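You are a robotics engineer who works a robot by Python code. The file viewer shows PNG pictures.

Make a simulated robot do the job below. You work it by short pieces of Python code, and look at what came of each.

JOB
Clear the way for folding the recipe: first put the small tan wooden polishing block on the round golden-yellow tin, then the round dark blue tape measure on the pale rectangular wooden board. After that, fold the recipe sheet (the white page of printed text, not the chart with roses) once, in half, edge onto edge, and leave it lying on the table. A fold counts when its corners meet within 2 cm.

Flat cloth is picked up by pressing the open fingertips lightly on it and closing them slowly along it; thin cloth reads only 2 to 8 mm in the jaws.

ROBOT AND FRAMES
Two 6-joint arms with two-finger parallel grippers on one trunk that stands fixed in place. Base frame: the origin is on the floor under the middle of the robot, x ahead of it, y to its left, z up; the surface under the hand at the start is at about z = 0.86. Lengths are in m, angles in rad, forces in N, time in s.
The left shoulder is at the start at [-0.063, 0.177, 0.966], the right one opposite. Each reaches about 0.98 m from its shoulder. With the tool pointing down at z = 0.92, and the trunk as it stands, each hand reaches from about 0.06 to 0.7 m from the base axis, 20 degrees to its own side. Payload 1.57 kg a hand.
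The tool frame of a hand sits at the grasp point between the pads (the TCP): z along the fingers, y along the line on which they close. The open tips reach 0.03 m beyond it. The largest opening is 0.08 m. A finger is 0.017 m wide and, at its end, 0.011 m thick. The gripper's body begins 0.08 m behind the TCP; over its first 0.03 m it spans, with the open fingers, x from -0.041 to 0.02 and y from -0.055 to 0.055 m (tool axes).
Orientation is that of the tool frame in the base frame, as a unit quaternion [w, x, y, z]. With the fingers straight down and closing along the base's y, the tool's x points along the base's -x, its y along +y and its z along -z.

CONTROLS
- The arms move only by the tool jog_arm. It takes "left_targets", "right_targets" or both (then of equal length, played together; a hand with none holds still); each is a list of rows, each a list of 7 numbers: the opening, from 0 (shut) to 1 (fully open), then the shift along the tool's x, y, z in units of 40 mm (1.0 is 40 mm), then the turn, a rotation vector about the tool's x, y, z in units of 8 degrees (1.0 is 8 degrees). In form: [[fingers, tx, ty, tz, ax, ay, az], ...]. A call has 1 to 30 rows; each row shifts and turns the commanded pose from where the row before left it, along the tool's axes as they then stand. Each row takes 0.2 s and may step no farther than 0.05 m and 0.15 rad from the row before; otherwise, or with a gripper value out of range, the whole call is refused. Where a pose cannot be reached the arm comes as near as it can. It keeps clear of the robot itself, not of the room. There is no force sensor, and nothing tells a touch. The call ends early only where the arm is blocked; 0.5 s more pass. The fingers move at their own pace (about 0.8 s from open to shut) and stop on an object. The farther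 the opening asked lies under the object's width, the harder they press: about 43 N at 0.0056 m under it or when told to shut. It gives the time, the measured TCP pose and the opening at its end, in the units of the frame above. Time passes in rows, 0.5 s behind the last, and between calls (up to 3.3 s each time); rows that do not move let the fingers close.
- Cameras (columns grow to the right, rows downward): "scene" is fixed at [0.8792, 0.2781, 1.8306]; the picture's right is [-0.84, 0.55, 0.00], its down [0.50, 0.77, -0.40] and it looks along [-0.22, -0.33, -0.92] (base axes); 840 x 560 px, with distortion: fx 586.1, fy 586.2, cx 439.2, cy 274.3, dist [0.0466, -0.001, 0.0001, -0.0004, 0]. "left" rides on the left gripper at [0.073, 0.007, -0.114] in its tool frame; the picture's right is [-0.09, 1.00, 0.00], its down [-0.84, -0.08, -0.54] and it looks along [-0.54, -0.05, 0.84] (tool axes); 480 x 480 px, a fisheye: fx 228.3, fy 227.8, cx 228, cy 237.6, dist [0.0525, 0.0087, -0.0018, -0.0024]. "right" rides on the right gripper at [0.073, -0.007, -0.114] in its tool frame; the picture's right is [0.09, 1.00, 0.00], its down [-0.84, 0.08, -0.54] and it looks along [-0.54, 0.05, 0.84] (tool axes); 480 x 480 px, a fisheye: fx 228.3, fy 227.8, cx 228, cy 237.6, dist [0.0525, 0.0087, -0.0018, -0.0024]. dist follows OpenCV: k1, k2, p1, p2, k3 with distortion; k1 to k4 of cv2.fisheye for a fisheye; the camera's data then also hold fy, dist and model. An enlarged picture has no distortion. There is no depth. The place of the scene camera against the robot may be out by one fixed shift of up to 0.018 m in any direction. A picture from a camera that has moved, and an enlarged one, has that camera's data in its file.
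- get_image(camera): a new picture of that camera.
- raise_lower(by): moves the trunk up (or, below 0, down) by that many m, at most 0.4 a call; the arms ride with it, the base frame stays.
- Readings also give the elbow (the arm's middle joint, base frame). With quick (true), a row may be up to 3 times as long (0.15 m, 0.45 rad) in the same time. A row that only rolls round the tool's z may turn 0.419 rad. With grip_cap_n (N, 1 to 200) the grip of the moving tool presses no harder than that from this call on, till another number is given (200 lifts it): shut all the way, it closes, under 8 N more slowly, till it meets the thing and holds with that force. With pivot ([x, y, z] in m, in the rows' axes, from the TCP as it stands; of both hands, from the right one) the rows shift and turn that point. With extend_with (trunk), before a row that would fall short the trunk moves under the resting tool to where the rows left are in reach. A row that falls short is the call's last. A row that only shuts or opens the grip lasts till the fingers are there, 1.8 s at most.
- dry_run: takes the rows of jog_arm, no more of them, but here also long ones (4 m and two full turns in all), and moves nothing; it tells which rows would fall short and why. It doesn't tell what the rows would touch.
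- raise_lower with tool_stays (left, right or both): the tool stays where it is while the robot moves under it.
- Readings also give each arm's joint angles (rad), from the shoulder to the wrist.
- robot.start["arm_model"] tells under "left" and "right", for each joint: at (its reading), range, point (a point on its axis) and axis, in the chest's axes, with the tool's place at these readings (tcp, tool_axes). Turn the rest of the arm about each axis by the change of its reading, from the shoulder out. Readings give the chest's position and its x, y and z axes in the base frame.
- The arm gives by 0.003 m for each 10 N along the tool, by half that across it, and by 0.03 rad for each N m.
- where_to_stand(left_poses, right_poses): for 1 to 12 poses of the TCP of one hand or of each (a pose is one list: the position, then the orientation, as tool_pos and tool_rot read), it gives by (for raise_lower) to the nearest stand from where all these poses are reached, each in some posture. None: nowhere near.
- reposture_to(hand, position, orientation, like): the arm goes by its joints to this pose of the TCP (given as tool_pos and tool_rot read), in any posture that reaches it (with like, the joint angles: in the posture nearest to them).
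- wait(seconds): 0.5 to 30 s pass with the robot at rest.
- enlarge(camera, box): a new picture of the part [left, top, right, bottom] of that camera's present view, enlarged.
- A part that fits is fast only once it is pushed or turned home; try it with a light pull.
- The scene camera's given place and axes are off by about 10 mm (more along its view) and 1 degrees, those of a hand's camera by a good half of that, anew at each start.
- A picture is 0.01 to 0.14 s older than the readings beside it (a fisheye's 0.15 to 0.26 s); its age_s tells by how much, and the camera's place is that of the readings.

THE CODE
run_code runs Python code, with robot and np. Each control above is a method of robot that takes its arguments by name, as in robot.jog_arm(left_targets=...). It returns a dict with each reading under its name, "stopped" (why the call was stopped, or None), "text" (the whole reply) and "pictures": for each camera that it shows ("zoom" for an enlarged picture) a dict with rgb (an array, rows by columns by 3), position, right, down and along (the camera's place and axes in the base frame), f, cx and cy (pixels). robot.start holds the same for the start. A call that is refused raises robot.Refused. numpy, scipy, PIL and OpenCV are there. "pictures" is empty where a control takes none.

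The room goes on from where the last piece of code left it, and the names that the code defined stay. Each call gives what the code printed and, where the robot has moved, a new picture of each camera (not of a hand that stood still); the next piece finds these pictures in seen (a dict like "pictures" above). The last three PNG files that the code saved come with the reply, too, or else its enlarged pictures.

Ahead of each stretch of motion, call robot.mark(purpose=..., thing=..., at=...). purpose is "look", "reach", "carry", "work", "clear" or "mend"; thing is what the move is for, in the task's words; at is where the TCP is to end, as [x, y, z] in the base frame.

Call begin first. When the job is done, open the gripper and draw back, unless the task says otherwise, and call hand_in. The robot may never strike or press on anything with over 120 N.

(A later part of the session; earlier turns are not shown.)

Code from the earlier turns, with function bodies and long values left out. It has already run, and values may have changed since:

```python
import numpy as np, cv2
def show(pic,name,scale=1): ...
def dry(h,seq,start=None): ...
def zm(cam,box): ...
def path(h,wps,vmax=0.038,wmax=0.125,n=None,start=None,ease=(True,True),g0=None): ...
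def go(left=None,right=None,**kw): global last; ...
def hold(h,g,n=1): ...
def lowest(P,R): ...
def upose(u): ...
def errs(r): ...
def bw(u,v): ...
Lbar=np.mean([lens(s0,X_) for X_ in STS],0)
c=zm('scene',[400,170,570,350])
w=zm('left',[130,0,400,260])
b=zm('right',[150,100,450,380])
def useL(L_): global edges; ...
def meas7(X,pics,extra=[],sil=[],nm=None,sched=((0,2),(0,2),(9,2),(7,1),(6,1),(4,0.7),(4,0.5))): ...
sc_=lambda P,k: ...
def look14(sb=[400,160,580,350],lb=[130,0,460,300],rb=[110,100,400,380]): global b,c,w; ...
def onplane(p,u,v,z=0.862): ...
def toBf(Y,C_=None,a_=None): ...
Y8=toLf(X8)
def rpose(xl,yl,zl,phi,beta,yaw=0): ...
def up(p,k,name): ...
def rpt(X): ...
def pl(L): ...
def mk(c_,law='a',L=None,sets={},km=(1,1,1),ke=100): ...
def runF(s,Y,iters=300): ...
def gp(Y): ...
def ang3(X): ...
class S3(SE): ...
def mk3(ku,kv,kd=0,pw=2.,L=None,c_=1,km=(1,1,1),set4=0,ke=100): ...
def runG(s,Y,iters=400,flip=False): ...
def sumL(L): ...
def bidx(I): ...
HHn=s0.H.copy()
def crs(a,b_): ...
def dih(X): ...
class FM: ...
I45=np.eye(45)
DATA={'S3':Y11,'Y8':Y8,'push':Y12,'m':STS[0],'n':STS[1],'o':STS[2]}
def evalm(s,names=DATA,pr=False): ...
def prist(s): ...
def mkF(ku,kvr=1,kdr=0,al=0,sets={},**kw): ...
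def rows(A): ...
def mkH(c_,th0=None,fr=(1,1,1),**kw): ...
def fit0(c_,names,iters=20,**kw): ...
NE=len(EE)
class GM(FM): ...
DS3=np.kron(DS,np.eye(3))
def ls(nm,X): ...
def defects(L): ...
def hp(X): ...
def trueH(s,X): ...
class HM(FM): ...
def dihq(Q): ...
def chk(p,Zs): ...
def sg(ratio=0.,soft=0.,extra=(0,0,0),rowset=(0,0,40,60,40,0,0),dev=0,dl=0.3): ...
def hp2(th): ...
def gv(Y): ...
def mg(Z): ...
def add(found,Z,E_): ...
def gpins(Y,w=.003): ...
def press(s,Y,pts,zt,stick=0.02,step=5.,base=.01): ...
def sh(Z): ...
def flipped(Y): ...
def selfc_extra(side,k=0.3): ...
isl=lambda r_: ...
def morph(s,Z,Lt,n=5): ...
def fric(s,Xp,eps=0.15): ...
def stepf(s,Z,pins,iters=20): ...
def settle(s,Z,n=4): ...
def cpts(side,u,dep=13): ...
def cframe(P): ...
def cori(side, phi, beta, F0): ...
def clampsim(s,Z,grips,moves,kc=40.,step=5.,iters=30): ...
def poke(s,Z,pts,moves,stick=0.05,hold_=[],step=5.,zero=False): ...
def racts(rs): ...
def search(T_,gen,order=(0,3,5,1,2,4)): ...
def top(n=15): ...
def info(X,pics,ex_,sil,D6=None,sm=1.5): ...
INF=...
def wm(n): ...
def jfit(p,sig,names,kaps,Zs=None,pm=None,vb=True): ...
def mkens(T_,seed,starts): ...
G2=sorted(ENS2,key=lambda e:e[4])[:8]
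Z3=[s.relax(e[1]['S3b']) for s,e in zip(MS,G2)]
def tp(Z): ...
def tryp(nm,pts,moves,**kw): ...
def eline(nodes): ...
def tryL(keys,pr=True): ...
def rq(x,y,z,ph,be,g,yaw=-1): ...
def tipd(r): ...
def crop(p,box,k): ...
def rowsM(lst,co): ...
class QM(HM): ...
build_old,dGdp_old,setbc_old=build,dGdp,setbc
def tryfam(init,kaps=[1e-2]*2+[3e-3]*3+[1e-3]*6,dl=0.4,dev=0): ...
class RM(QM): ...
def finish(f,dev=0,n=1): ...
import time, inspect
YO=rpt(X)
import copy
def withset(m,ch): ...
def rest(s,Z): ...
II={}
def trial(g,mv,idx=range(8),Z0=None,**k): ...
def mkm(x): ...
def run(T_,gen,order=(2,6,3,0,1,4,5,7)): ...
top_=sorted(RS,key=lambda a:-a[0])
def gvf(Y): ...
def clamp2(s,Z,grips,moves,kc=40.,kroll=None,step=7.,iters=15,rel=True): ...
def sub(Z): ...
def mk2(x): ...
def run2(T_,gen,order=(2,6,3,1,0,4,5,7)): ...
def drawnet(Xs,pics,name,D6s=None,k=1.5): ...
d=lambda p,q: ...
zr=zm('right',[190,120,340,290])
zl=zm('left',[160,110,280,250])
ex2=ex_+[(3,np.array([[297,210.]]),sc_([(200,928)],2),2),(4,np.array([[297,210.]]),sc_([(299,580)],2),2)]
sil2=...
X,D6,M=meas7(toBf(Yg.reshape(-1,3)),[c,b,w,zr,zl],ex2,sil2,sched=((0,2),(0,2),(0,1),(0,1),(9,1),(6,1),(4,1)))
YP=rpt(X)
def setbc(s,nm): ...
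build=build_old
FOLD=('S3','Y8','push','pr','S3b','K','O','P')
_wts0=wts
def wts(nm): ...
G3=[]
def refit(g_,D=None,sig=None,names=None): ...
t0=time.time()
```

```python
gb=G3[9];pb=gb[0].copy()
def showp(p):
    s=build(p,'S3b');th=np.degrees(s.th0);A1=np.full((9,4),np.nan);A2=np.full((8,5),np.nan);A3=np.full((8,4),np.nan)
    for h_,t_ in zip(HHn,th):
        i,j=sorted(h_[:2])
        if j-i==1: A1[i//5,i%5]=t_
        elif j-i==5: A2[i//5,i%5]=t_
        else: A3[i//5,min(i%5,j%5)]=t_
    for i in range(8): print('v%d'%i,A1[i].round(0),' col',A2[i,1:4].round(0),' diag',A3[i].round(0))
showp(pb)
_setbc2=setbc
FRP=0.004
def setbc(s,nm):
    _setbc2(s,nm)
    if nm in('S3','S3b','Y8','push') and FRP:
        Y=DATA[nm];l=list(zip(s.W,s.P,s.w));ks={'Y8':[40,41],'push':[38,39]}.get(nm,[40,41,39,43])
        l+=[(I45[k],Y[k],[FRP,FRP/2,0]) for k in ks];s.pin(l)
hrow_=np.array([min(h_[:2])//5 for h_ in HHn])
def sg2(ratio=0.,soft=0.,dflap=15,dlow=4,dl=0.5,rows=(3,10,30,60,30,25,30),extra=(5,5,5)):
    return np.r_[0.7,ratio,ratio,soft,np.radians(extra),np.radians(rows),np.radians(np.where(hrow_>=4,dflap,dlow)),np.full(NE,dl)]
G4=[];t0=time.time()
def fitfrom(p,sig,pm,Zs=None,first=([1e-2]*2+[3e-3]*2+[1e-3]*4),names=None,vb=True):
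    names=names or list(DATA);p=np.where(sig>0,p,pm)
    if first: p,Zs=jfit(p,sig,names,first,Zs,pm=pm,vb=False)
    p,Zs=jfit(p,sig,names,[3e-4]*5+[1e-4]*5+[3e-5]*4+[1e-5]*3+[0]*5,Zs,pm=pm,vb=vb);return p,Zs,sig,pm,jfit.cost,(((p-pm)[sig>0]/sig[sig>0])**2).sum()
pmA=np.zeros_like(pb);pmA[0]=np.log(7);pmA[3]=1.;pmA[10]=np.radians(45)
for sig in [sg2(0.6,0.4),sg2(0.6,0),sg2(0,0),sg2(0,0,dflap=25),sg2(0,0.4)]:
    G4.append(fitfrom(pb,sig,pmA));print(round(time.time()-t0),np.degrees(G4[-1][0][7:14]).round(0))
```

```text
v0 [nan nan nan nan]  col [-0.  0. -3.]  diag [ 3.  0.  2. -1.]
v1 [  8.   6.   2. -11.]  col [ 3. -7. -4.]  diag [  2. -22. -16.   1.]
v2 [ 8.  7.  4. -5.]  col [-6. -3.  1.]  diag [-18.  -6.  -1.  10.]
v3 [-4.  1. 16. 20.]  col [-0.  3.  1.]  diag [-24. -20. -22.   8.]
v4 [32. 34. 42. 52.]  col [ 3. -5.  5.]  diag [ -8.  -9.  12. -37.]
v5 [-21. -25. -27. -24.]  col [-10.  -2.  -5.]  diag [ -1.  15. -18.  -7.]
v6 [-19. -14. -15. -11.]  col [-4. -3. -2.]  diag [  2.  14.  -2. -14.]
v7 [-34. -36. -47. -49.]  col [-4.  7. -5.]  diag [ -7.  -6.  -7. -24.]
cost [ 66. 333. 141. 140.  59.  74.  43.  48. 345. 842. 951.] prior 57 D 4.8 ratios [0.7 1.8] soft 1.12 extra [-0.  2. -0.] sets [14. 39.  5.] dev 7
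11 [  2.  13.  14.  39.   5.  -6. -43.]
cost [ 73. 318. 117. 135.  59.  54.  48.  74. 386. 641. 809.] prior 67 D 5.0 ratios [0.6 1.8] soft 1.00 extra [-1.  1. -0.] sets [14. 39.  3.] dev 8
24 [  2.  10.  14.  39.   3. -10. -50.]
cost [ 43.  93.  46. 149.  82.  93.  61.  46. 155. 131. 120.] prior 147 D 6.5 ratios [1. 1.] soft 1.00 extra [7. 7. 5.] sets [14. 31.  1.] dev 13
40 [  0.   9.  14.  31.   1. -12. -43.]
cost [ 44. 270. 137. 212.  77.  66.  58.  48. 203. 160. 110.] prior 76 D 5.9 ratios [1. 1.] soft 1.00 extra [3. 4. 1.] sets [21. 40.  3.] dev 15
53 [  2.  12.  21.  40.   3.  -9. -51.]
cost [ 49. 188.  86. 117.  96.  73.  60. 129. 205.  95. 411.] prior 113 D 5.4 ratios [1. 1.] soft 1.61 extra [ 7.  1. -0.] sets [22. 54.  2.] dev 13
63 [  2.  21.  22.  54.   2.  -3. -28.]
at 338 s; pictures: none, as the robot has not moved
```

```python
seeds=[Z3[1],Y8,II[1],II[5],YO,YP]
for x,i in [(top_[0][1],6),(top_[0][1],3),(top_[11][1],1)]:
    g,mv=mkm(x);seeds.append(trial(g,mv,[i])[0][0])
def states(p,n=25,rs=np.random.RandomState(0),ch=None):
    s=build(p,'S3b');s.teth=None;out=[]
    if ch: s=withset(s,ch)
    for k in range(len(seeds)+n):
        Z=seeds[k%len(seeds)].copy()
        if k>=len(seeds):
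            s2_=copy.copy(s);s2_.ext=np.zeros((45,3));s2_.ext[25:,2]=rs.randn(20)*0.12;Z=rest(s2_,Z)
        Z=rest(s,Z);v=np.r_[gv(Z)]
        if not any(np.abs(v-o[0]).max()<2.5 for o in out): out.append((v,s.En,Z))
    return sorted(out,key=lambda o:o[1])
t0=time.time()
for nm_,g_ in [('G3-9',G3[9]),('G4-2',G4[2]),('G3-1',G3[1]),('G3-2',G3[2]),('G4-3',G4[3]),('G4-4',G4[4])]:
    print(nm_)
    for v,E_,Z in states(g_[0]): print('   %.1f'%E_,gp(Z),'front z',Z[40:,2].round(0),'loop',Z[[17,22,27,32],2].round(0))
print(time.time()-t0)
```

```text
13.] loop [22. 56. 45. 25.]
   91.9 B-C [25.  3. 14.] 29 A-D [35. 15. 15.] 41 front z [16.  3. 24.  2. 15.] loop [13. 50. 48. 32.]
   91.9 B-C [24.  6.  1.] 24 A-D [36. 13.  8.] 39 front z [ 3.  3. 22.  3.  9.] loop [15. 52. 49. 31.]
   100.3 B-C [-7.  1. 14.] 16 A-D [ 9.  7. 26.] 29 front z [15.  3. 21. 24. 27.] loop [ 1. 29. 47. 42.]
   100.8 B-C [-5.  1.  6.] 8 A-D [ 9.  6. 23.] 25 front z [16.  3. 21. 23. 26.] loop [ 1. 30. 48. 42.]
   100.8 B-C [ 8. -3.  2.] 8 A-D [21.  9. 48.] 53 front z [ 3.  3. 36. 42. 48.] loop [ 4. 36. 45. 36.]
   101.2 B-C [12. -3. -5.] 13 A-D [26.  8. 44.] 52 front z [ 3.  3. 35. 40. 45.] loop [ 7. 41. 49. 38.]
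G3-1
   34.3 B-C [-291.   -5.   15.] 292 A-D [-284.    9.   -7.] 285 front z [16. 19. 45. 29.  3.] loop [-0.  1.  9. 22.]
   49.5 B-C [42.  9.  1.] 43 A-D [55. 14. 12.] 58 front z [ 3. 19. 24.  6. 13.] loop [24. 56. 45. 27.]
   49.7 B-C [32.  7.  1.] 33 A-D [44. 13.  9.] 47 front z [ 3. 20. 23.  3. 10.] loop [19. 54. 46. 28.]
   51.8 B-C [12.  0. 13.] 18 A-D [18. 12. 16.] 27 front z [14.  2. 28.  9. 17.] loop [ 1. 34. 38. 27.]
   51.8 B-C [8. 2. 2.] 8 A-D [18. 11. 17.] 27 front z [ 3.  2. 28. 10. 18.] loop [ 1. 34. 38. 27.]
   51.9 B-C [18.  3.  2.] 19 A-D [29. 12. 12.] 34 front z [ 3.  2. 26.  5. 13.] loop [ 9. 45. 44. 30.]
   52.0 B-C [-1.  6.  5.] 8 A-D [11. 16. 43.] 47 front z [ 6. 15.  2. 17. 44.] loop [ 1. 32. 37. 25.]
   52.3 B-C [11. -0. 30.] 32 A-D [11. 12. 36.] 40 front z [32. 29.  2. 13. 37.] loop [ 1. 32. 38. 27.]
   52.6 B-C [43. 13.  1.] 45 A-D [63. 15.  6.] 65 front z [ 3.  3. 19. 11.  7.] loop [27. 56. 43. 25.]
   53.2 B-C [41. 13. 12.] 44 A-D [63. 16.  4.] 65 front z [14.  2. 16.  8.  5.] loop [25. 55. 42. 24.]
   54.4 B-C [-10.   3.  20.] 23 A-D [-1.  7. 11.] 13 front z [21.  2.  8.  7. 12.] loop [ 0. 26. 43. 42.]
   54.5 B-C [ 3. -2.  2.] 4 A-D [15.  8. 37.] 40 front z [ 3.  2. 34. 35. 37.] loop [ 1. 31. 41. 33.]
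   55.2 B-C [23.  4. 14.] 27 A-D [31. 15. 41.] 54 front z [15. 21.  2. 16. 42.] loop [10. 47. 43. 31.]
   55.3 B-C [14.  3. 17.] 22 A-D [18. 13. 39.] 45 front z [19. 23.  2. 15. 40.] loop [ 2. 37. 38. 28.]
   58.2 B-C [15.  4. 18.] 24 A-D [22. 14. 39.] 47 front z [20. 23.  2. 14. 40.] loop [13. 48. 48. 36.]
   59.1 B-C [110.  31.  16.] 115 A-D [150.  39.  15.] 156 front z [17.  2. 12.  4. 15.] loop [51. 55. 37. 16.]
G3-2
   31.6 B-C [-288.   -5.    2.] 288 A-D [-288.    8.   -7.] 289 front z [ 3. 10. 37. 25.  2.] loop [-0.  0. 17. 22.]
   34.0 B-C [-287.   -5.   15.] 288 A-D [-288.   -6.  -42.] 291 front z [21. 28.  5.  3.  3.] loop [-1.  0.  6. 14.]
   34.2 B-C [-287.   -3.   15.] 287 A-D [-290.   -0.  -31.] 291 front z [22. 28.  5.  3.  3.] loop [-0. -0.  6. 15.]
   35.1 B-C [-286.   -4.    4.] 286 A-D [-287.   -5.  -43.] 290 front z [10. 22.  3. 10.  2.] loop [-1.  0.  6. 14.]
   35.4 B-C [-286.   -4.   40.] 289 A-D [-289.    4.   -8.] 289 front z [41. 18.  3. 12.  2.] loop [-0. -0.  6. 13.]
   53.8 B-C [ 6.  2. 29.] 30 A-D [11. 14. 34.] 39 front z [30. 28.  2. 12. 35.] loop [ 1. 28. 37. 27.]
   57.7 B-C [ 8.  2. 22.] 23 A-D [12. 14. 41.] 45 front z [23. 24.  2. 16. 42.] loop [ 1. 28. 30. 25.]
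   57.7 B-C [ 7.  0. 13.] 15 A-D [13. 11. 10.] 20 front z [14.  2. 28. 11. 21.] loop [ 1. 29. 36. 27.]
   58.1 B-C [ 7.  1. 12.] 14 A-D [14. 13. 23.] 30 front z [13.  2. 29. 13. 24.] loop [ 1. 30. 36. 28.]
   58.3 B-C [17.  2. 12.] 21 A-D [23. 12. 15.] 30 front z [14.  2. 26.  7. 16.] loop [ 7. 42. 44. 32.]
   58.6 B-C [18.  7.  0.] 19 A-D [31. 13.  9.] 35 front z [ 3. 15. 22.  3. 10.] loop [12. 49. 45. 29.]
   58.7 B-C [26.  2. 13.] 29 A-D [32. 13.  9.] 36 front z [15.  2. 24.  3. 10.] loop [13. 50. 47. 33.]
   58.8 B-C [21.  7.  0.] 22 A-D [34. 12.  4.] 37 front z [ 3.  3. 19.  3. 10.] loop [14. 51. 45. 28.]
   59.6 B-C [ 2. -1.  7.] 7 A-D [14.  9. 29.] 34 front z [ 8.  2. 34. 37. 41.] loop [ 0. 28. 39. 33.]
   59.9 B-C [ 2. -0.  5.] 6 A-D [14. 11. 43.] 47 front z [ 6.  2. 35. 39. 44.] loop [ 1. 28. 40. 33.]
   60.0 B-C [-7.  3. 14.] 16 A-D [ 7.  8. 28.] 30 front z [15.  2. 19. 22. 29.] loop [ 0. 25. 41. 38.]
   60.7 B-C [37.  8.  8.] 38 A-D [50. 11.  5.] 52 front z [10.  2. 17.  9.  6.] loop [18. 52. 42. 25.]
   60.8 B-C [34.  5.  7.] 35 A-D [47. 12. 18.] 51 front z [10.  2. 27. 21. 19.] loop [16. 52. 46. 32.]
G4-3
   51.1 B-C [-285.   -4.   15.] 285 A-D [-277.   -3.  -30.] 278 front z [23. 18. 28. 16.  2.] loop [-0.  1. 11. 23.]
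   55.9 B-C [-289.   -8.   -9.] 289 A-D [-283.    3.  -35.] 285 front z [ 3. 10. 38. 21.  2.] loop [-1.  1.  7. 17.]
   58.5 B-C [-285.   -4.   23.] 286 A-D [-288.   -5.  -40.] 290 front z [35. 15.  3.  9.  2.] loop [-0.  1.  7. 13.]
   59.6 B-C [-285.   -3.   24.] 286 A-D [-290.    0.  -32.] 291 front z [37. 16.  3. 12.  2.] loop [-0.  0.  7. 13.]
   60.8 B-C [-279.    0.   -3.] 279 A-D [-289.   -1.  -34.] 291 front z [ 6. 15.  3.  9.  2.] loop [-0.  0.  7. 14.]
   65.6 B-C [-284.   -5.   30.] 286 A-D [-290.   -1.  -30.] 291 front z [43. 23.  4.  3.  3.] loop [-0.  0.  8. 14.]
   66.9 B-C [-284.   -2.   10.] 284 A-D [-290.   -1.  -33.] 292 front z [19. 26.  4.  3.  3.] loop [-0.  0.  7. 15.]
   72.3 B-C [10. -2. 53.] 54 A-D [10. 15. 23.] 30 front z [54. 38.  2. 11. 24.] loop [ 2. 32. 42. 32.]
   83.8 B-C [ 4. -0. 36.] 36 A-D [ 5. 15. 41.] 44 front z [37. 31.  2. 20. 42.] loop [ 1. 26. 30. 24.]
   89.5 B-C [32. 12.  1.] 34 A-D [45. 15. 11.] 49 front z [ 3. 15. 18.  3. 12.] loop [20. 54. 44. 26.]
   89.5 B-C [37. 12.  1.] 39 A-D [49. 16. 11.] 53 front z [ 3. 14. 17.  3. 12.] loop [23. 56. 45. 26.]
   91.7 B-C [12.  6.  1.] 14 A-D [24. 12. 14.] 30 front z [ 3.  3. 24. 11. 15.] loop [ 8. 44. 44. 29.]
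   98.8 B-C [-4.  3. 21.] 22 A-D [10. 10. 10.] 18 front z [23.  2. 16. 12. 11.] loop [ 1. 29. 44. 39.]
   98.8 B-C [32. 12.  1.] 34 A-D [50. 15.  3.] 53 front z [ 3.  3. 18.  9.  4.] loop [20. 54. 44. 26.]
   98.9 B-C [35. 13.  1.] 37 A-D [53. 15.  2.] 56 front z [ 3.  3. 17.  9.  3.] loop [23. 56. 44. 26.]
G4-4
   46.0 B-C [-286.   -4.    9.] 286 A-D [-291.    2.  -27.] 292 front z [20. 30.  3.  3.  3.] loop [-0.  0.  7. 13.]
   56.7 B-C [  6. -10.  46.] 47 A-D [ 2.  8. 28.] 29 front z [47. 12.  2. 11. 29.] loop [ 1. 23. 28. 27.]
   56.7 B-C [  7. -14.  38.] 41 A-D [-5.  2. 36.] 36 front z [39.  7.  2. 15. 37.] loop [ 0. 19. 21. 21.]
   56.9 B-C [73. -6.  0.] 73 A-D [65.  1. 21.] 68 front z [ 3.  2. 28. 17. 23.] loop [10. 18. 14. 11.]
   56.9 B-C [-4.  3. 22.] 22 A-D [ 2.  8. 29.] 30 front z [23. 10.  2. 12. 30.] loop [ 1. 23. 28. 26.]
   56.9 B-C [-1. -3. 12.] 13 A-D [-5.  3. 37.] 38 front z [14.  5.  2. 16. 38.] loop [ 0. 19. 20. 21.]
   57.1 B-C [72. -7. 12.] 74 A-D [66.  1. 14.] 67 front z [14.  2. 28. 16. 23.] loop [11. 18. 14. 11.]
   57.6 B-C [-13.   3.   1.] 14 A-D [-2.  9. 36.] 37 front z [ 3.  5.  2. 16. 37.] loop [ 1. 22. 30. 24.]
   58.0 B-C [-8.  4.  7.] 11 A-D [ 0.  8. 35.] 36 front z [ 8.  9.  2. 15. 36.] loop [ 1. 22. 25. 22.]
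   59.6 B-C [ 4. -8.  1.] 9 A-D [-8. -1. 21.] 23 front z [ 3.  2. 28. 15. 22.] loop [ 2. 16. 15. 12.]
   60.7 B-C [41.  9. 11.] 43 A-D [56. 14.  9.] 59 front z [13.  2. 19.  3. 10.] loop [22. 53. 41. 27.]
   60.7 B-C [ 6. -6.  1.] 9 A-D [ 3.  3. 29.] 29 front z [ 3.  2. 32. 22. 30.] loop [ 1. 25. 26. 22.]
   60.7 B-C [29.  9.  1.] 30 A-D [45. 16. 10.] 49 front z [ 3.  2. 25.  7. 11.] loop [16. 52. 44. 31.]
   60.7 B-C [ 3. -7. 14.] 16 A-D [ 0.  1. 19.] 19 front z [16.  2. 25. 14. 20.] loop [ 1. 24. 23. 16.]
   60.8 B-C [20.  4. 14.] 24 A-D [32. 15. 22.] 42 front z [15.  2. 30. 16. 23.] loop [10. 47. 45. 34.]
   61.1 B-C [73. -7.  0.] 73 A-D [67. -1. 23.] 71 front z [ 3.  2. 30. 28. 26.] loop [10. 18. 15. 13.]
   61.3 B-C [73. -6.  1.] 73 A-D [68. -0. 17.] 70 front z [ 3.  2. 30. 28. 26.] loop [10. 18. 14. 13.]
   63.5 B-C [-3. -2. 24.] 25 A-D [2. 7. 2.] 7 front z [26.  2. 14.  8.  3.] loop [ 2. 27. 42. 39.]
   63.8 B-C [ 3. -4. 12.] 13 A-D [ 7.  4. 18.] 20 front z [14.  2. 30. 24. 19.] loop [ 1. 27. 37. 30.]
   64.1 B-C [  7. -11.   1.] 13 A-D [-5. -5. 21.] 23 front z [ 3.  2. 29. 25. 22.] loop [ 1. 18. 18. 14.]
18.873708724975586
at 338 s; pictures: none, as the robot has not moved
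```

```python
am=robot.start['arm_model']['right'];print(am.keys() if isinstance(am,dict) else am)
print(last['right_elbow'] if 'right_elbow' in last else last.keys())
for a in [(-101,-180.5,31.5,-3,23,-1),(-104,-183,42,-28,14,-1),(-45,-180,50,-28,14,11)]:
    P,R=rpose(*a);print(np.round(P*1000),[np.round((P-R[:,2]*d_)*1000).tolist() for d_ in (0.1,0.17,0.24)],lowest(P,R).round(3))
zs=zm('scene',[270,0,520,230]);up(zs,1.5,'c.png')
```

```text
dict_keys(['at', 'range', 'point', 'axis', 'slides', 'tcp', 'tool_axes'])
[0.1632, -0.2342, 1.2228]
[ 533. -158.  904.] [[506.0, -246.0, 943.0], [486.0, -307.0, 971.0], [467.0, -369.0, 998.0]] 0.883
[ 532. -162.  909.] [[511.0, -257.0, 931.0], [497.0, -324.0, 946.0], [483.0, -391.0, 961.0]] 0.86
[ 595. -178.  917.] [[595.0, -275.0, 939.0], [595.0, -344.0, 954.0], [595.0, -412.0, 969.0]] 0.868
at 338 s; pictures: c.png
```

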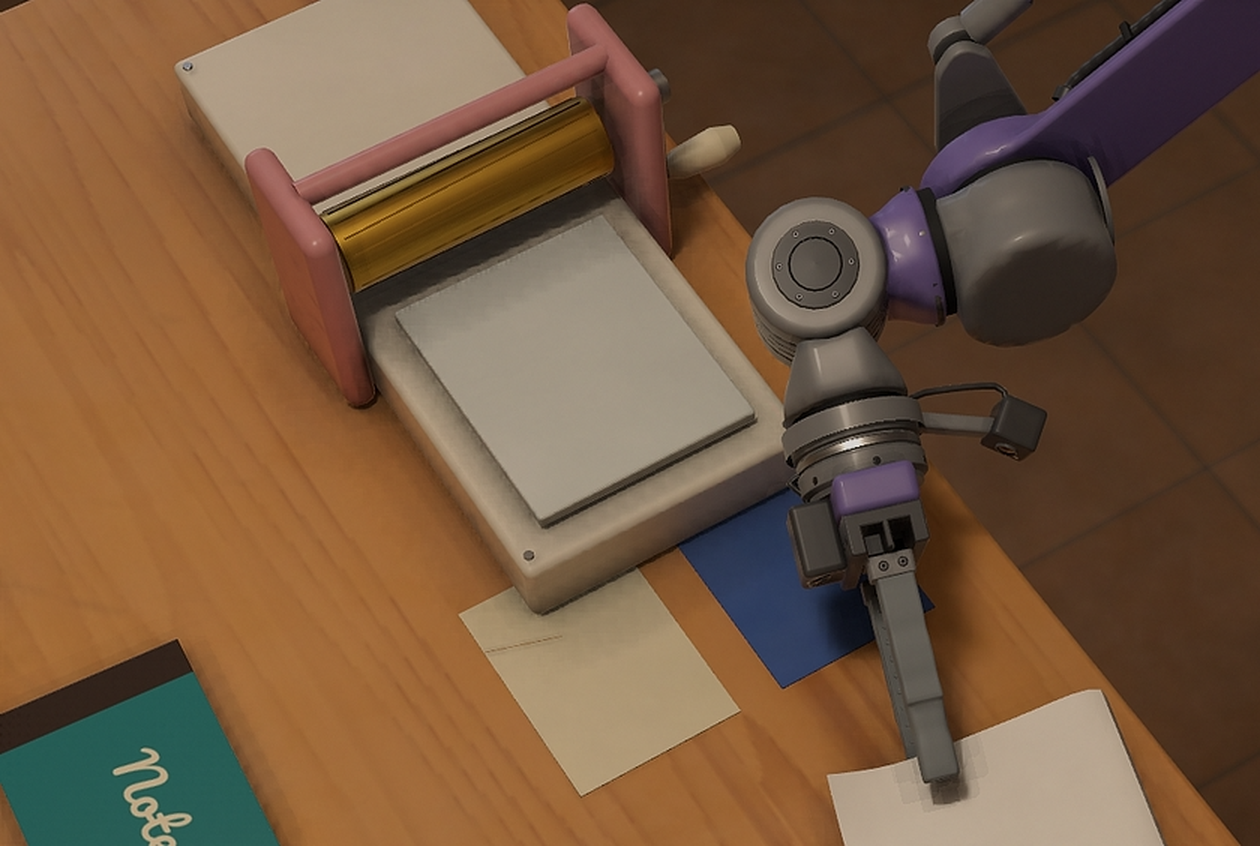

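```python
for q in [(360,405),(668,255),(540,612)]: print(np.round(onplane(zs,*sc_(q,1.5),0.86)*1000))
for a in [(-104,-183,44,-28,18,-1),(-104,-183,46,-25,17,-1),(-80,-183,46,-25,17,-1)]:
    P,R=rpose(*a);print(np.round(P*1000),[np.round((P-R[:,2]*d_)*1000).tolist() for d_ in (0.1,0.17,0.24)],lowest(P,R).round(4)*1000)
for a in [(-123,-11.5,52,-18,14,10),(-99,-11.5,52,-18,14,10)]:
    P,R=upose(a);print(np.round(P*1000),lowest(P,R)*1000)
def sim2(gs,grips,mv,Z0='P',kroll=0.3):
    for nm_,g_ in gs:
        s=build(g_[0],'S3b');s.teth=None;Z,o=clamp2(s,g_[1][Z0],grips,mv,kroll=kroll);print(nm_,'held',[gp(z_) for z_ in o],o[-1][40:,2].round(0),'C x %.0f'%o[-1][0,0],'-> rest',gp(Z),Z[40:,2].round(0))
GS=[('G3-9',G3[9]),('G4-2',G4[2]),('G3-1',G3[1]),('G3-2',G3[2]),('G4-3',G4[3]),('G4-4',G4[4])]
sim2(GS,[('L',226),('R',241)],[[(-123,5,55,-18,14),(-104,-5,50,-25,17)]])
sim2(GS,[('L',226),('R',241)],[[(-123,5,55,-18,14),(-104,-5,50,-25,17)],[(-150,5,45,-18,14),(-135,-5,36,-30,17)]])
```

```text
[ 667. -511.  860.]
[ 469. -512.  860.]
[ 649. -341.  860.]
[ 533. -161.  913.] [[516.0, -256.0, 940.0], [504.0, -322.0, 960.0], [492.0, -389.0, 979.0]] 869.6
[ 532. -161.  915.] [[513.0, -256.0, 941.0], [500.0, -322.0, 960.0], [487.0, -388.0, 979.0]] 871.1999999999999
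[ 555. -169.  915.] [[536.0, -263.0, 941.0], [523.0, -329.0, 960.0], [509.0, -396.0, 979.0]] 871.1999999999999
[579.  65. 920.] 874.8849226810797
[602.  57. 920.] 874.8849226810797
G3-9 held ['B-C [23. -2. 23.] 32 A-D [28.  7. 36.] 46'] [25. 10. 12. 13. 37.] C x -83 -> rest B-C [-13.   9.  16.] 23 A-D [ 5. 14. 14.] 20 [17.  3.  9.  4. 15.]
G4-2 held ['B-C [27. -7. 27.] 39 A-D [27.  8. 41.] 49'] [28. 11. 30. 17. 41.] C x -85 -> rest B-C [21. 10. 11.] 25 A-D [37. 13. 11.] 41 [12.  3. 14.  3. 11.]
G3-1 held ['B-C [21. -3. 24.] 32 A-D [28.  7. 38.] 47'] [26.  6. 11. 13. 39.] C x -81 -> rest B-C [11. -1. 12.] 16 A-D [16. 10. 18.] 27 [13.  2. 29. 11. 19.]
G3-2 held ['B-C [22. -4. 22.] 31 A-D [27.  7. 36.] 46'] [25.  6. 10. 12. 37.] C x -82 -> rest B-C [12. -1. 12.] 17 A-D [16. 10. 18.] 26 [14.  2. 27.  9. 19.]
G4-3 held ['B-C [23. -4. 25.] 34 A-D [27.  6. 37.] 46'] [27.  6. 10. 14. 38.] C x -82 -> rest B-C [-1.  2. 23.] 23 A-D [13. 12. 30.] 34 [24.  2. 13. 15. 31.]
G4-4 held ['B-C [26. -7. 27.] 38 A-D [27.  8. 40.] 49'] [28. 10. 29. 17. 41.] C x -84 -> rest B-C [ 3. -3.  4.] 6 A-D [ 3.  3. 16.] 16 [ 6.  2. 26. 14. 17.]
G3-9 held ['B-C [23. -2. 23.] 32 A-D [28.  7. 36.] 46', 'B-C [-4.  1. 14.] 15 A-D [ 2.  9. 21.] 23'] [16.  2.  1. -0. 22.] C x -82 -> rest B-C [-13.   9.  16.] 23 A-D [ 5. 14. 14.] 20 [17.  3.  9.  4. 15.]
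G4-2 held ['B-C [27. -7. 27.] 39 A-D [27.  8. 41.] 49', 'B-C [ 1. -4. 16.] 17 A-D [ 4. 12. 23.] 26'] [21.  2. 18.  0. 24.] C x -84 -> rest B-C [20. 10. 11.] 25 A-D [37. 13. 11.] 41 [12.  3. 14.  3. 11.]
G3-1 held ['B-C [21. -3. 24.] 32 A-D [28.  7. 38.] 47', 'B-C [-0. -4. 25.] 25 A-D [ 1.  8. 23.] 24'] [27.  1.  1. -0. 24.] C x -81 -> rest B-C [-4.  0. 19.] 19 A-D [ 4.  7. 25.] 26 [20.  2. 15. 11. 26.]
G3-2 held ['B-C [22. -4. 22.] 31 A-D [27.  7. 36.] 46', 'B-C [-1. -3. 20.] 20 A-D [ 1.  8. 22.] 23'] [24.  1.  0. -1. 22.] C x -82 -> rest B-C [-4.  1. 12.] 13 A-D [ 6.  8. 33.] 35 [14.  2. 23. 20. 34.]
G4-3 held ['B-C [23. -4. 25.] 34 A-D [27.  6. 37.] 46', 'B-C [-1. -3. 24.] 24 A-D [ 3.  8. 21.] 22'] [26.  1.  0. -0. 22.] C x -81 -> rest B-C [-2.  2. 23.] 23 A-D [12. 12. 29.] 34 [24.  2. 13. 15. 30.]
G4-4 held ['B-C [26. -7. 27.] 38 A-D [27.  8. 40.] 49', 'B-C [-1. -5. 19.] 20 A-D [ 0. 10. 23.] 25'] [20.  2. 19.  1. 24.] C x -82 -> rest B-C [ 1. -2. 18.] 18 A-D [ 2.  6. 12.] 14 [19.  2. 23.  9. 13.]
at 338 s; pictures: none, as the robot has not moved
```

```python
ul=(-101,-11.5,52,-18,14,10);ur=(-82,-183,46,-25,17,-1)
sl=path('left',[(*upose(ul),0.0)],n=8,g0=0.0);sr=path('right',[(*rpose(*ur),0.0)],n=8,g0=0.0)
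print(dry('left',sl)['text'],dry('right',sr)['text'])
robot.mark(purpose='mend',thing='recipe sheet',at=[float(v) for v in rpose(*ur)[0]])
r=go(left=hold('left',0.0,1)+sl,right=hold('right',0.0,1)+sr);errs(r)
look14(sb=[380,150,600,370],lb=[100,40,400,340],rb=[80,40,400,360])
up(c,1.5,'c.png');up(w,2,'l.png');up(b,2,'r.png')
```

```text
every row is in reach every row is in reach
left [0.6 0.1 0.9] err mm [-0.5 -0.3 -0.3] rot deg [-0.1 -0.3 -0.1] w 0.0018
right [ 0.6 -0.2  0.9] err mm [-0.2  1.1  0.6] rot deg [ 0.2  0.3 -0.4] w 0.002
stopped: None clock 341.0 chest [-0.0921, -0.0008, 0.9697]
left [-0.5 -0.3 -0.3] [-1.8 -4.7 -1.5] 0.0018
right [-0.2  1.1  0.6] [ 3.2  4.9 -6.7] 0.002
at 341 s; pictures: scene, right, left, c.png, l.png, r.png
```

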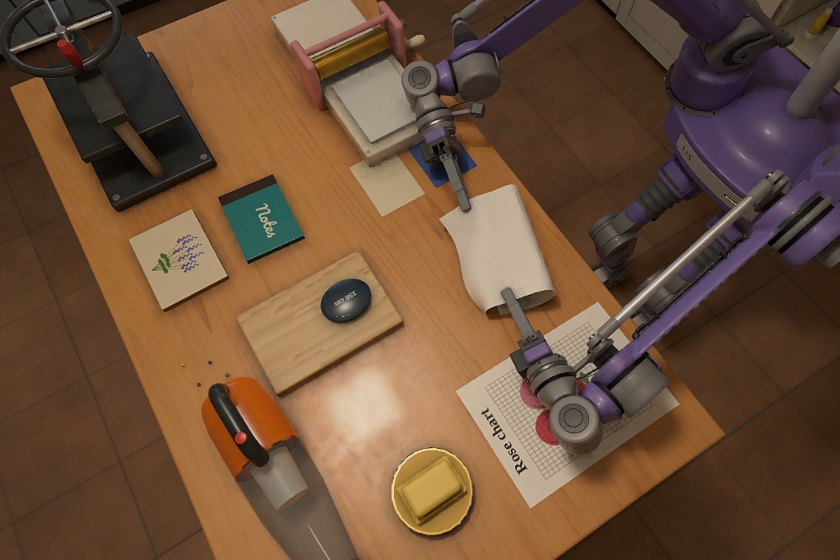

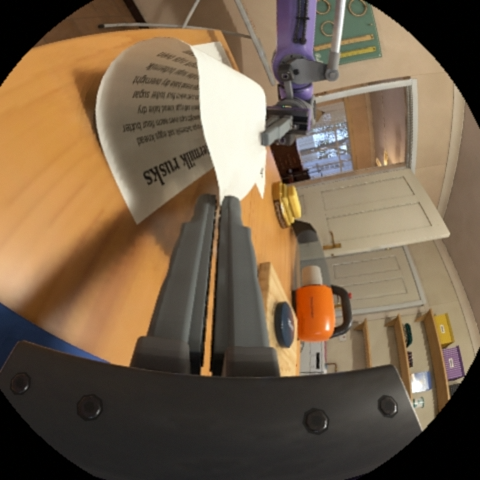

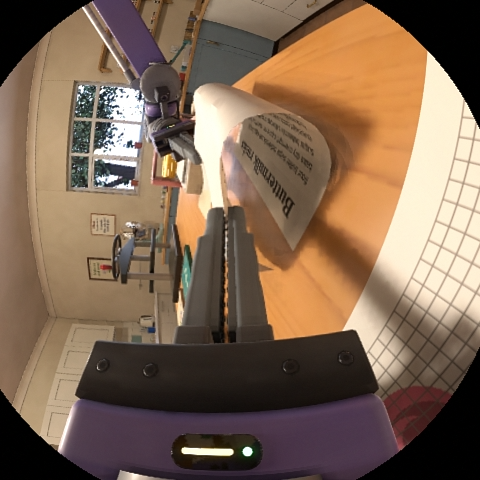

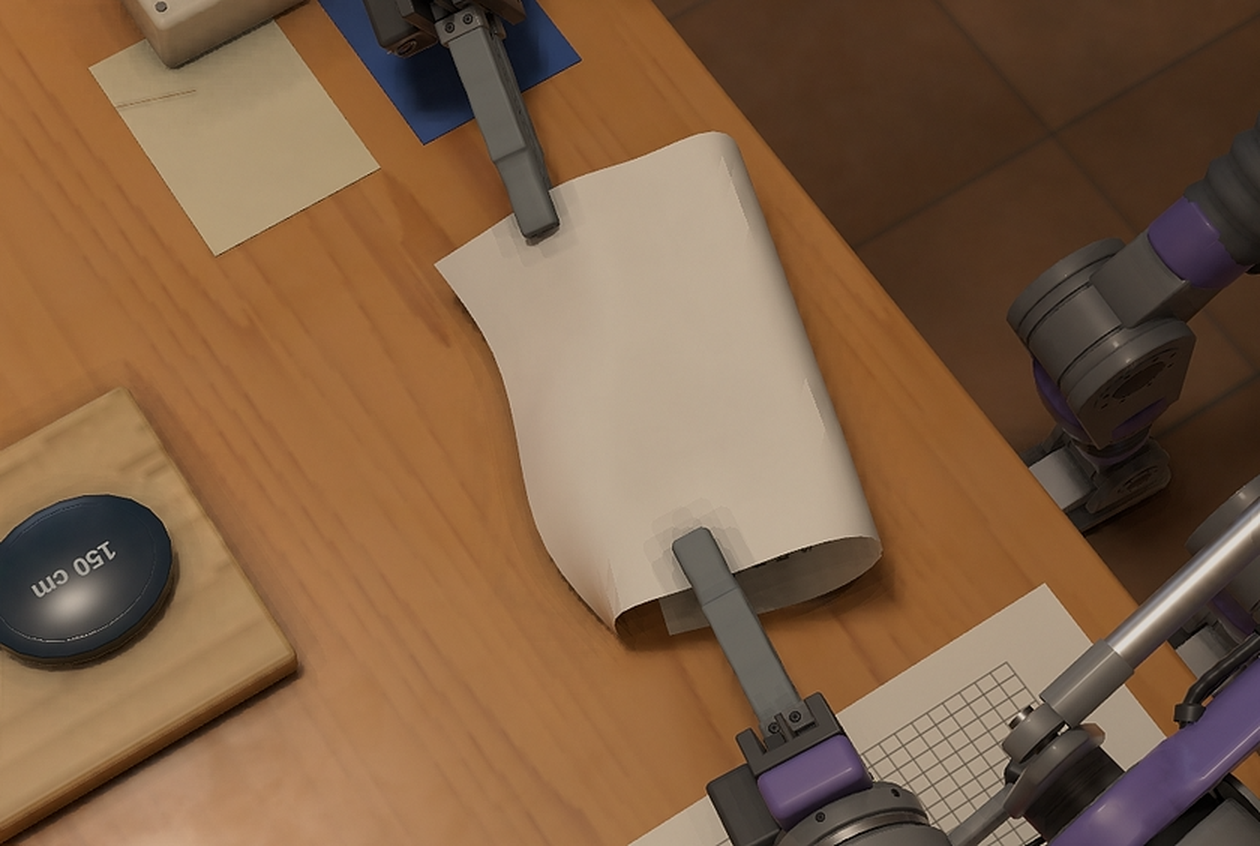

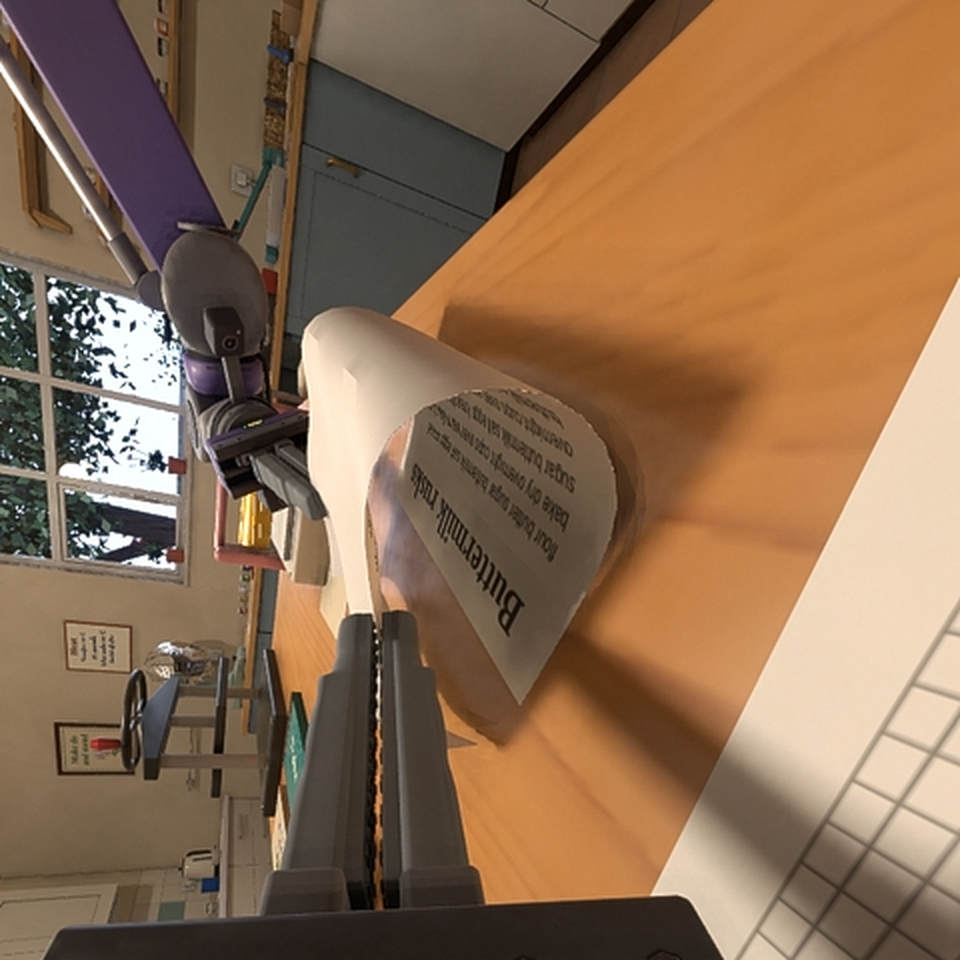

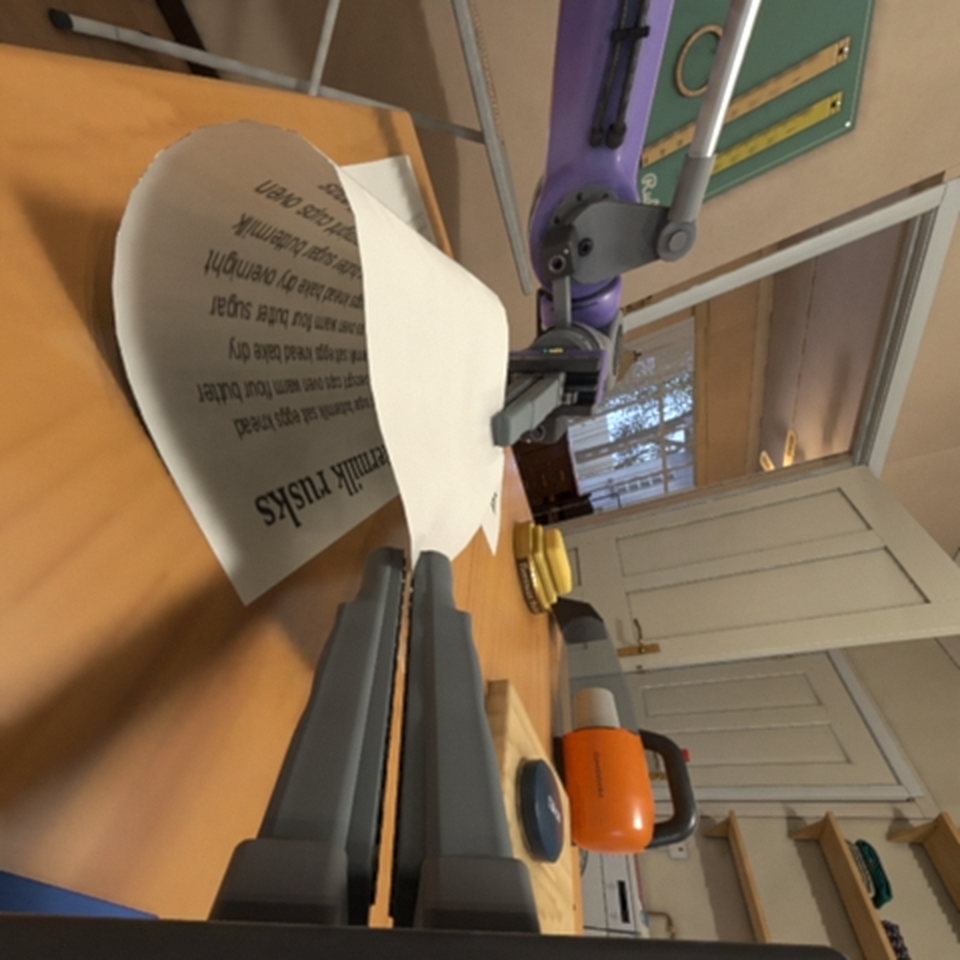

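```python
ex_=[(0,np.array([[297,210],[297,0],[0,0.]]),sc_([(434,265),(622,643),(668,635)],1.5),3),
(1,np.array([[0,210.]]),sc_([(246,605)],2),2),
(2,np.array([[0,0.],[297,0],[0,210]]),sc_([(520,705),(478,743),(400,484)],2),2)]
sil=[(1,'R',sc_([(200,525),(150,440),(120,350),(112,270),(125,205),(160,155),(205,128),(250,120),(300,135),(340,168),(358,220),(366,320),(375,410),(400,490),(412,550)],2),1.),
(1,'F',sc_([(300,565),(350,530),(390,502)],2),1.),
(2,'L',sc_([(560,640),(595,580),(615,520),(612,465),(585,420),(545,393),(490,389),(440,400),(400,428),(372,470),(366,530),(372,590)],2),1.),
(0,'N',sc_([(460,297),(482,335),(503,380),(515,425),(524,480),(537,530),(560,570),(590,608)],1.5),1.5),
(0,'L',sc_([(675,593),(645,602),(622,615),(750,567),(800,549),(850,536)],1.5),1.5),
(0,'R',sc_([(470,241),(505,218),(570,181),(630,162),(690,136)],1.5),1.5)]
Yg=np.zeros((9,5,3));pro=[(-85,3),(-122,1),(-158,6),(-183,33),(-173,68),(-136,66),(-101,55),(-67,42),(-52,10)]
for i,(x_,z_) in enumerate(pro):
    for j in range(5): Yg[i,j]=(x_,9-52*j*(1 if i<5 else 0.99),z_)
Yg[8,:,0]=[-64,-48,-48,-48,-34];Yg[8,:,2]=[6,10,10,10,28]
useL(Lbar); X,D6,M=meas7(toBf(Yg.reshape(-1,3)),[c,b,w],ex_,sil,sched=((0,2),(0,2),(0,1),(0,1),(9,1),(6,1),(4,1))); useL(None); YQ=rpt(X);print(D6)
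INF['Q']=info(X,[c,b,w],ex_,sil,D6)
drawnet(X,[c,b,w],'w.png',D6)
zs=zm('scene',[425,175,575,325]);g_=zs['rgb'].astype(float).mean(2);g_=cv2.GaussianBlur(g_,(0,0),1.5);m_=np.median(g_[230:330,380:460]);show(np.hstack([np.repeat(np.clip(160+(g_-m_)*5,0,255)[...,None],3,2)[:,150:700],zs['rgb'][:,150:700]]),'c.png',1.5)
```

```text
[104, 3] [ 8.7  0.8  1.9  0.8  3.7  1.7  0.4  0.8  2.7  0.7  0.5 15.   0.   0.3  9.8]
[[ 3.  5.  1.  2.  1.]
 [ 4.  2.  2.  2.  1.]
 [ 9.  8.  8.  8.  9.]
 [40. 39. 39. 40. 42.]
 [74. 72. 72. 74. 76.]
 [71. 73. 66. 60. 62.]
 [53. 55. 56. 59. 61.]
 [47. 48. 44. 41. 38.]
 [10. 17. 10.  7. 28.]]
[[ -88.    8.    3.  -90.  -97.    1.  -91. -201.    1.]
 [-124.    9.    4. -126.  -96.    2. -127. -200.    1.]
 [-161.    9.    9. -162.  -96.    8. -163. -201.    9.]
 [-180.    8.   40. -182.  -97.   39. -181. -202.   42.]
 [-166.    7.   74. -166.  -96.   72. -164. -200.   76.]
 [-131.    7.   71. -132.  -95.   66. -130. -199.   62.]
 [ -98.    6.   53.  -95.  -95.   56.  -93. -198.   61.]
 [ -62.    7.   47.  -59.  -94.   44.  -64. -198.   38.]
 [ -66.    8.   10.  -46.  -92.   10.  -30. -189.   28.]]
 v1[12  8  9  9] v2[50 47 48 47] v3[55 56 58 53] v4[73 62 75 87] v5[ 30  19  -7 -20] v6[-21  -6  15  26] v7[86 41 41 31] other 69
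B-C [22.  0.  7.] 23.2 A-D [61. 12. 27.] 67.9
[[-0.   0.  -0.   0.  -0.  -0. ]
 [ 2.5 -3.7 -6.  -1.2  1.   0.7]
 [ 9.6  5.7  6.2  0.5  0.5  1. ]]
at 341 s; pictures: c.png
```

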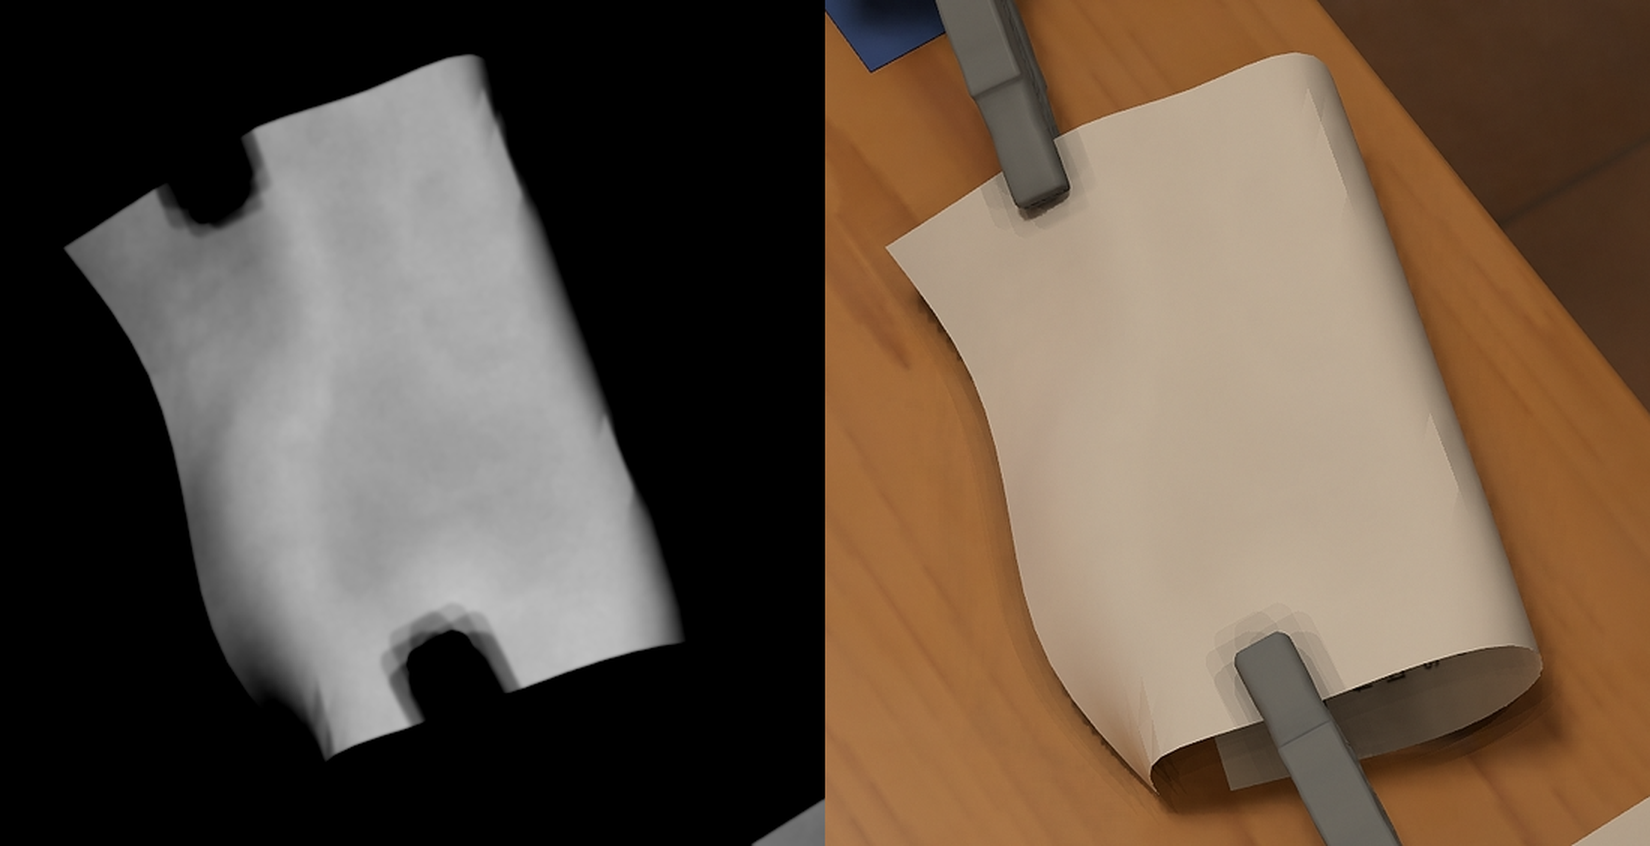

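```python
DATA['Q']=INF['Q'][0];FOLD=FOLD+('Q',)
_setbc3=setbc
def setbc(s,nm):
    if nm=='Q':
        Y=DATA[nm];s.edge=None;s.fl=np.ones(45);l=[(I45[0],Y[0],[.01,.01,0]),(I45[4],Y[4],[.01,.003,0])]
        l+=[(bw(*q),bw(*q)@Y,[.1,.5,.2]) for q in cpts('L',224,18)+cpts('R',241,17)];s.pin(l)
    else: _setbc3(s,nm)
FRP=0.002
G5=[];t0=time.time()
for g_,sig in [(G3[9],sg2(0.6,0.3,dflap=15,dlow=8)),(G4[2],sg2(0,0,dflap=15,dlow=6)),(G4[2],sg2(0.5,0.3,dflap=15,dlow=6)),(G3[2],sg2(0.6,0.3,dflap=15,dlow=8)),(G3[9],sg2(0,0,dflap=20,dlow=10)),(G3[1],sg2(0.6,0.5,dflap=15,dlow=8))]:
    G5.append(fitfrom(g_[0],sig,pmA,first=[3e-2]*2+[1e-2]*4+[3e-3]*4+[1e-3]*6));print(round(time.time()-t0),np.degrees(G5[-1][0][7:14]).round(0))
```

```text
cost [ 67. 251.  75. 116.  59.  82. 116.  31. 308. 115. 106. 339.] prior 101 D 3.7 ratios [0.9 1.7] soft 1.78 extra [ 1. -0. -5.] sets [23. 72. 27.] dev 9
14 [  1.  31.  23.  72.  27.  10. -29.]
cost [ 54. 150.  57. 179. 108.  84.  45.  71. 244. 138. 179. 337.] prior 141 D 4.7 ratios [1. 1.] soft 1.00 extra [5. 5. 4.] sets [12. 37.  0.] dev 13
27 [  1.  16.  12.  37.   0.   2. -22.]
cost [ 55. 137.  62. 116.  40.  74.  78. 223. 332. 130. 101. 316.] prior 147 D 4.0 ratios [2.4 1.7] soft 1.74 extra [ 0. -1. -3.] sets [23. 68. 19.] dev 13
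42 [  3.  28.  23.  68.  19.   3. -10.]
cost [ 57.  51.  55. 124.  49.  69.  62.  58. 249. 124. 121. 355.] prior 117 D 4.0 ratios [0.6 1.8] soft 1.57 extra [ 1.  0. -3.] sets [22. 62.  1.] dev 11
60 [  1.  25.  22.  62.   1.  -0. -29.]
cost [ 74. 124. 115. 215.  64. 111.  41.  77. 163. 124. 212. 325.] prior 124 D 6.1 ratios [1. 1.] soft 1.00 extra [1. 4. 0.] sets [  8.  30. -11.] dev 16
75 [  1.   7.   8.  30. -11.  -8. -19.]
cost [ 28. 100. 169. 153.  75. 254.  55.  41. 212.  56. 111. 297.] prior 109 D 4.8 ratios [2.  1.5] soft 1.95 extra [ 2.  2. -0.] sets [23. 67. -3.] dev 12
89 [  2.  23.  23.  67.  -3.  -5. -23.]
at 341 s; pictures: none, as the robot has not moved
```

```python
def setbc(s,nm):
    Y=DATA[nm];s.edge=None;s.fl=np.ones(45);bot=[(I45[5],Y[5],[.06,.03,0]),(I45[9],Y[9],[.06,.0,0])]
    fr=lambda ks,k=FRP:[(I45[i],Y[i],[k,k/2,0]) for i in ks]
    cl=lambda side,u,dep,ky:[(bw(*q),bw(*q)@Y,[.1,ky,.2]) for q in cpts(side,u,dep)]
    if nm in('m','n','o'): return setbc_old(s,nm)
    if nm=='Q': l=bot+cl('L',224,18,.5)+cl('R',241,17,.5)
    elif nm=='P': l=bot+cl('L',225,18,.1)
    elif nm=='K': l=bot+cl('L',203,18,.3)+cl('R',203,16,.3)
    elif nm=='O': l=bot+[(bw(u,v),bw(u,v)@Y,[.02,.005,.05]) for u,v in ((226,8),(216,205))]
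    elif nm in('S3','S3b'): s.fl[25:40]=2.8;l=bot+fr([40,41,39,43])
    elif nm=='Y8': s.fl[25:]=2.8;l=bot+fr([40,41])
    elif nm=='push': s.fl[25:40]=2.8;W=0.7*I45[44]+0.3*I45[43];l=bot+[(W,W@Y,[.3,.02,.02])]+fr([38,39])
    elif nm=='pr': s.fl[25:]=2.8;l=bot+[(bw(u,185),np.r_[(bw(u,185)@Y)[:2],z_],[.03,.03,1]) for u,z_ in ((152,1.3),(168,2.))]
    s.pin(l)
FRP=0.008
G6=[];t0=time.time()
for g_,sig in [(G3[9],sg2(0.6,0.3,dflap=15,dlow=5)),(G4[2],sg2(0,0,dflap=15,dlow=5)),(G4[2],sg2(0.5,0.5,dflap=15,dlow=5)),(G3[2],sg2(0.6,0.5,dflap=15,dlow=5)),(G3[9],sg2(0,0.5,dflap=15,dlow=5)),(G3[1],sg2(0.6,0.5,dflap=15,dlow=5)),(G2[3],sg2(0.6,0.5,dflap=15,dlow=5))]:
    G6.append(fitfrom(g_[0],sig,pmA,first=[3e-2]*2+[1e-2]*4+[3e-3]*4+[1e-3]*6));print(round(time.time()-t0),np.degrees(G6[-1][0][7:14]).round(0))
```

```text
cost [ 29.  41. 142.  90.  39.  61.  64.  39. 201.  77.  92. 196.] prior 116 D 5.8 ratios [3.8 1.6] soft 1.98 extra [ 5.  0. -1.] sets [21. 73. -3.] dev 11
13 [  1.  17.  21.  73.  -3.   0. -30.]
cost [  79. 1071.  158.  287.   96.  111.   46.   78.  299.  179.  118.  251.] prior 103 D 5.0 ratios [1. 1.] soft 1.00 extra [-0.  4. -2.] sets [17. 40. 11.] dev 11
29 [  2.  14.  17.  40.  11.  -7. -16.]
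cost [ 36.  23.  60.  82. 247.  44.  48.  43. 201.  67. 109. 178.] prior 121 D 6.7 ratios [3.5 1.3] soft 2.31 extra [ 1. -0. -4.] sets [27. 76.  7.] dev 12
45 [  3.  19.  27.  76.   7.  -1. -24.]
cost [ 56.  38.  65. 100.  55.  66.  54.  61. 207. 106. 113. 158.] prior 106 D 6.1 ratios [2.6 1.3] soft 2.47 extra [ 2. -1. -3.] sets [30. 76.  6.] dev 9
59 [  3.  22.  30.  76.   6.  -9. -23.]
cost [ 67. 118.  76.  99. 157. 210.  60.  88. 227. 118.  78. 187.] prior 86 D 7.4 ratios [1. 1.] soft 2.47 extra [ 4.  0. -1.] sets [26. 75.  7.] dev 9
79 [  2.  16.  26.  75.   7.  -4. -16.]
cost [ 52.  31. 136.  78.  47.  69.  81.  59. 212.  94.  99. 272.] prior 111 D 6.0 ratios [3.4 1.5] soft 1.95 extra [ 2. -0. -1.] sets [20. 72.  4.] dev 12
94 [  2.  16.  20.  72.   4.   3. -22.]
cost [ 35.  82. 315. 100.  68. 102.  68.  44. 217. 108.  89. 241.] prior 84 D 5.9 ratios [1.6 1.3] soft 2.19 extra [ 7. -1. -4.] sets [21. 73.  9.] dev 9
108 [  2.  19.  21.  73.   9.  -3. -21.]
at 341 s; pictures: none, as the robot has not moved
```

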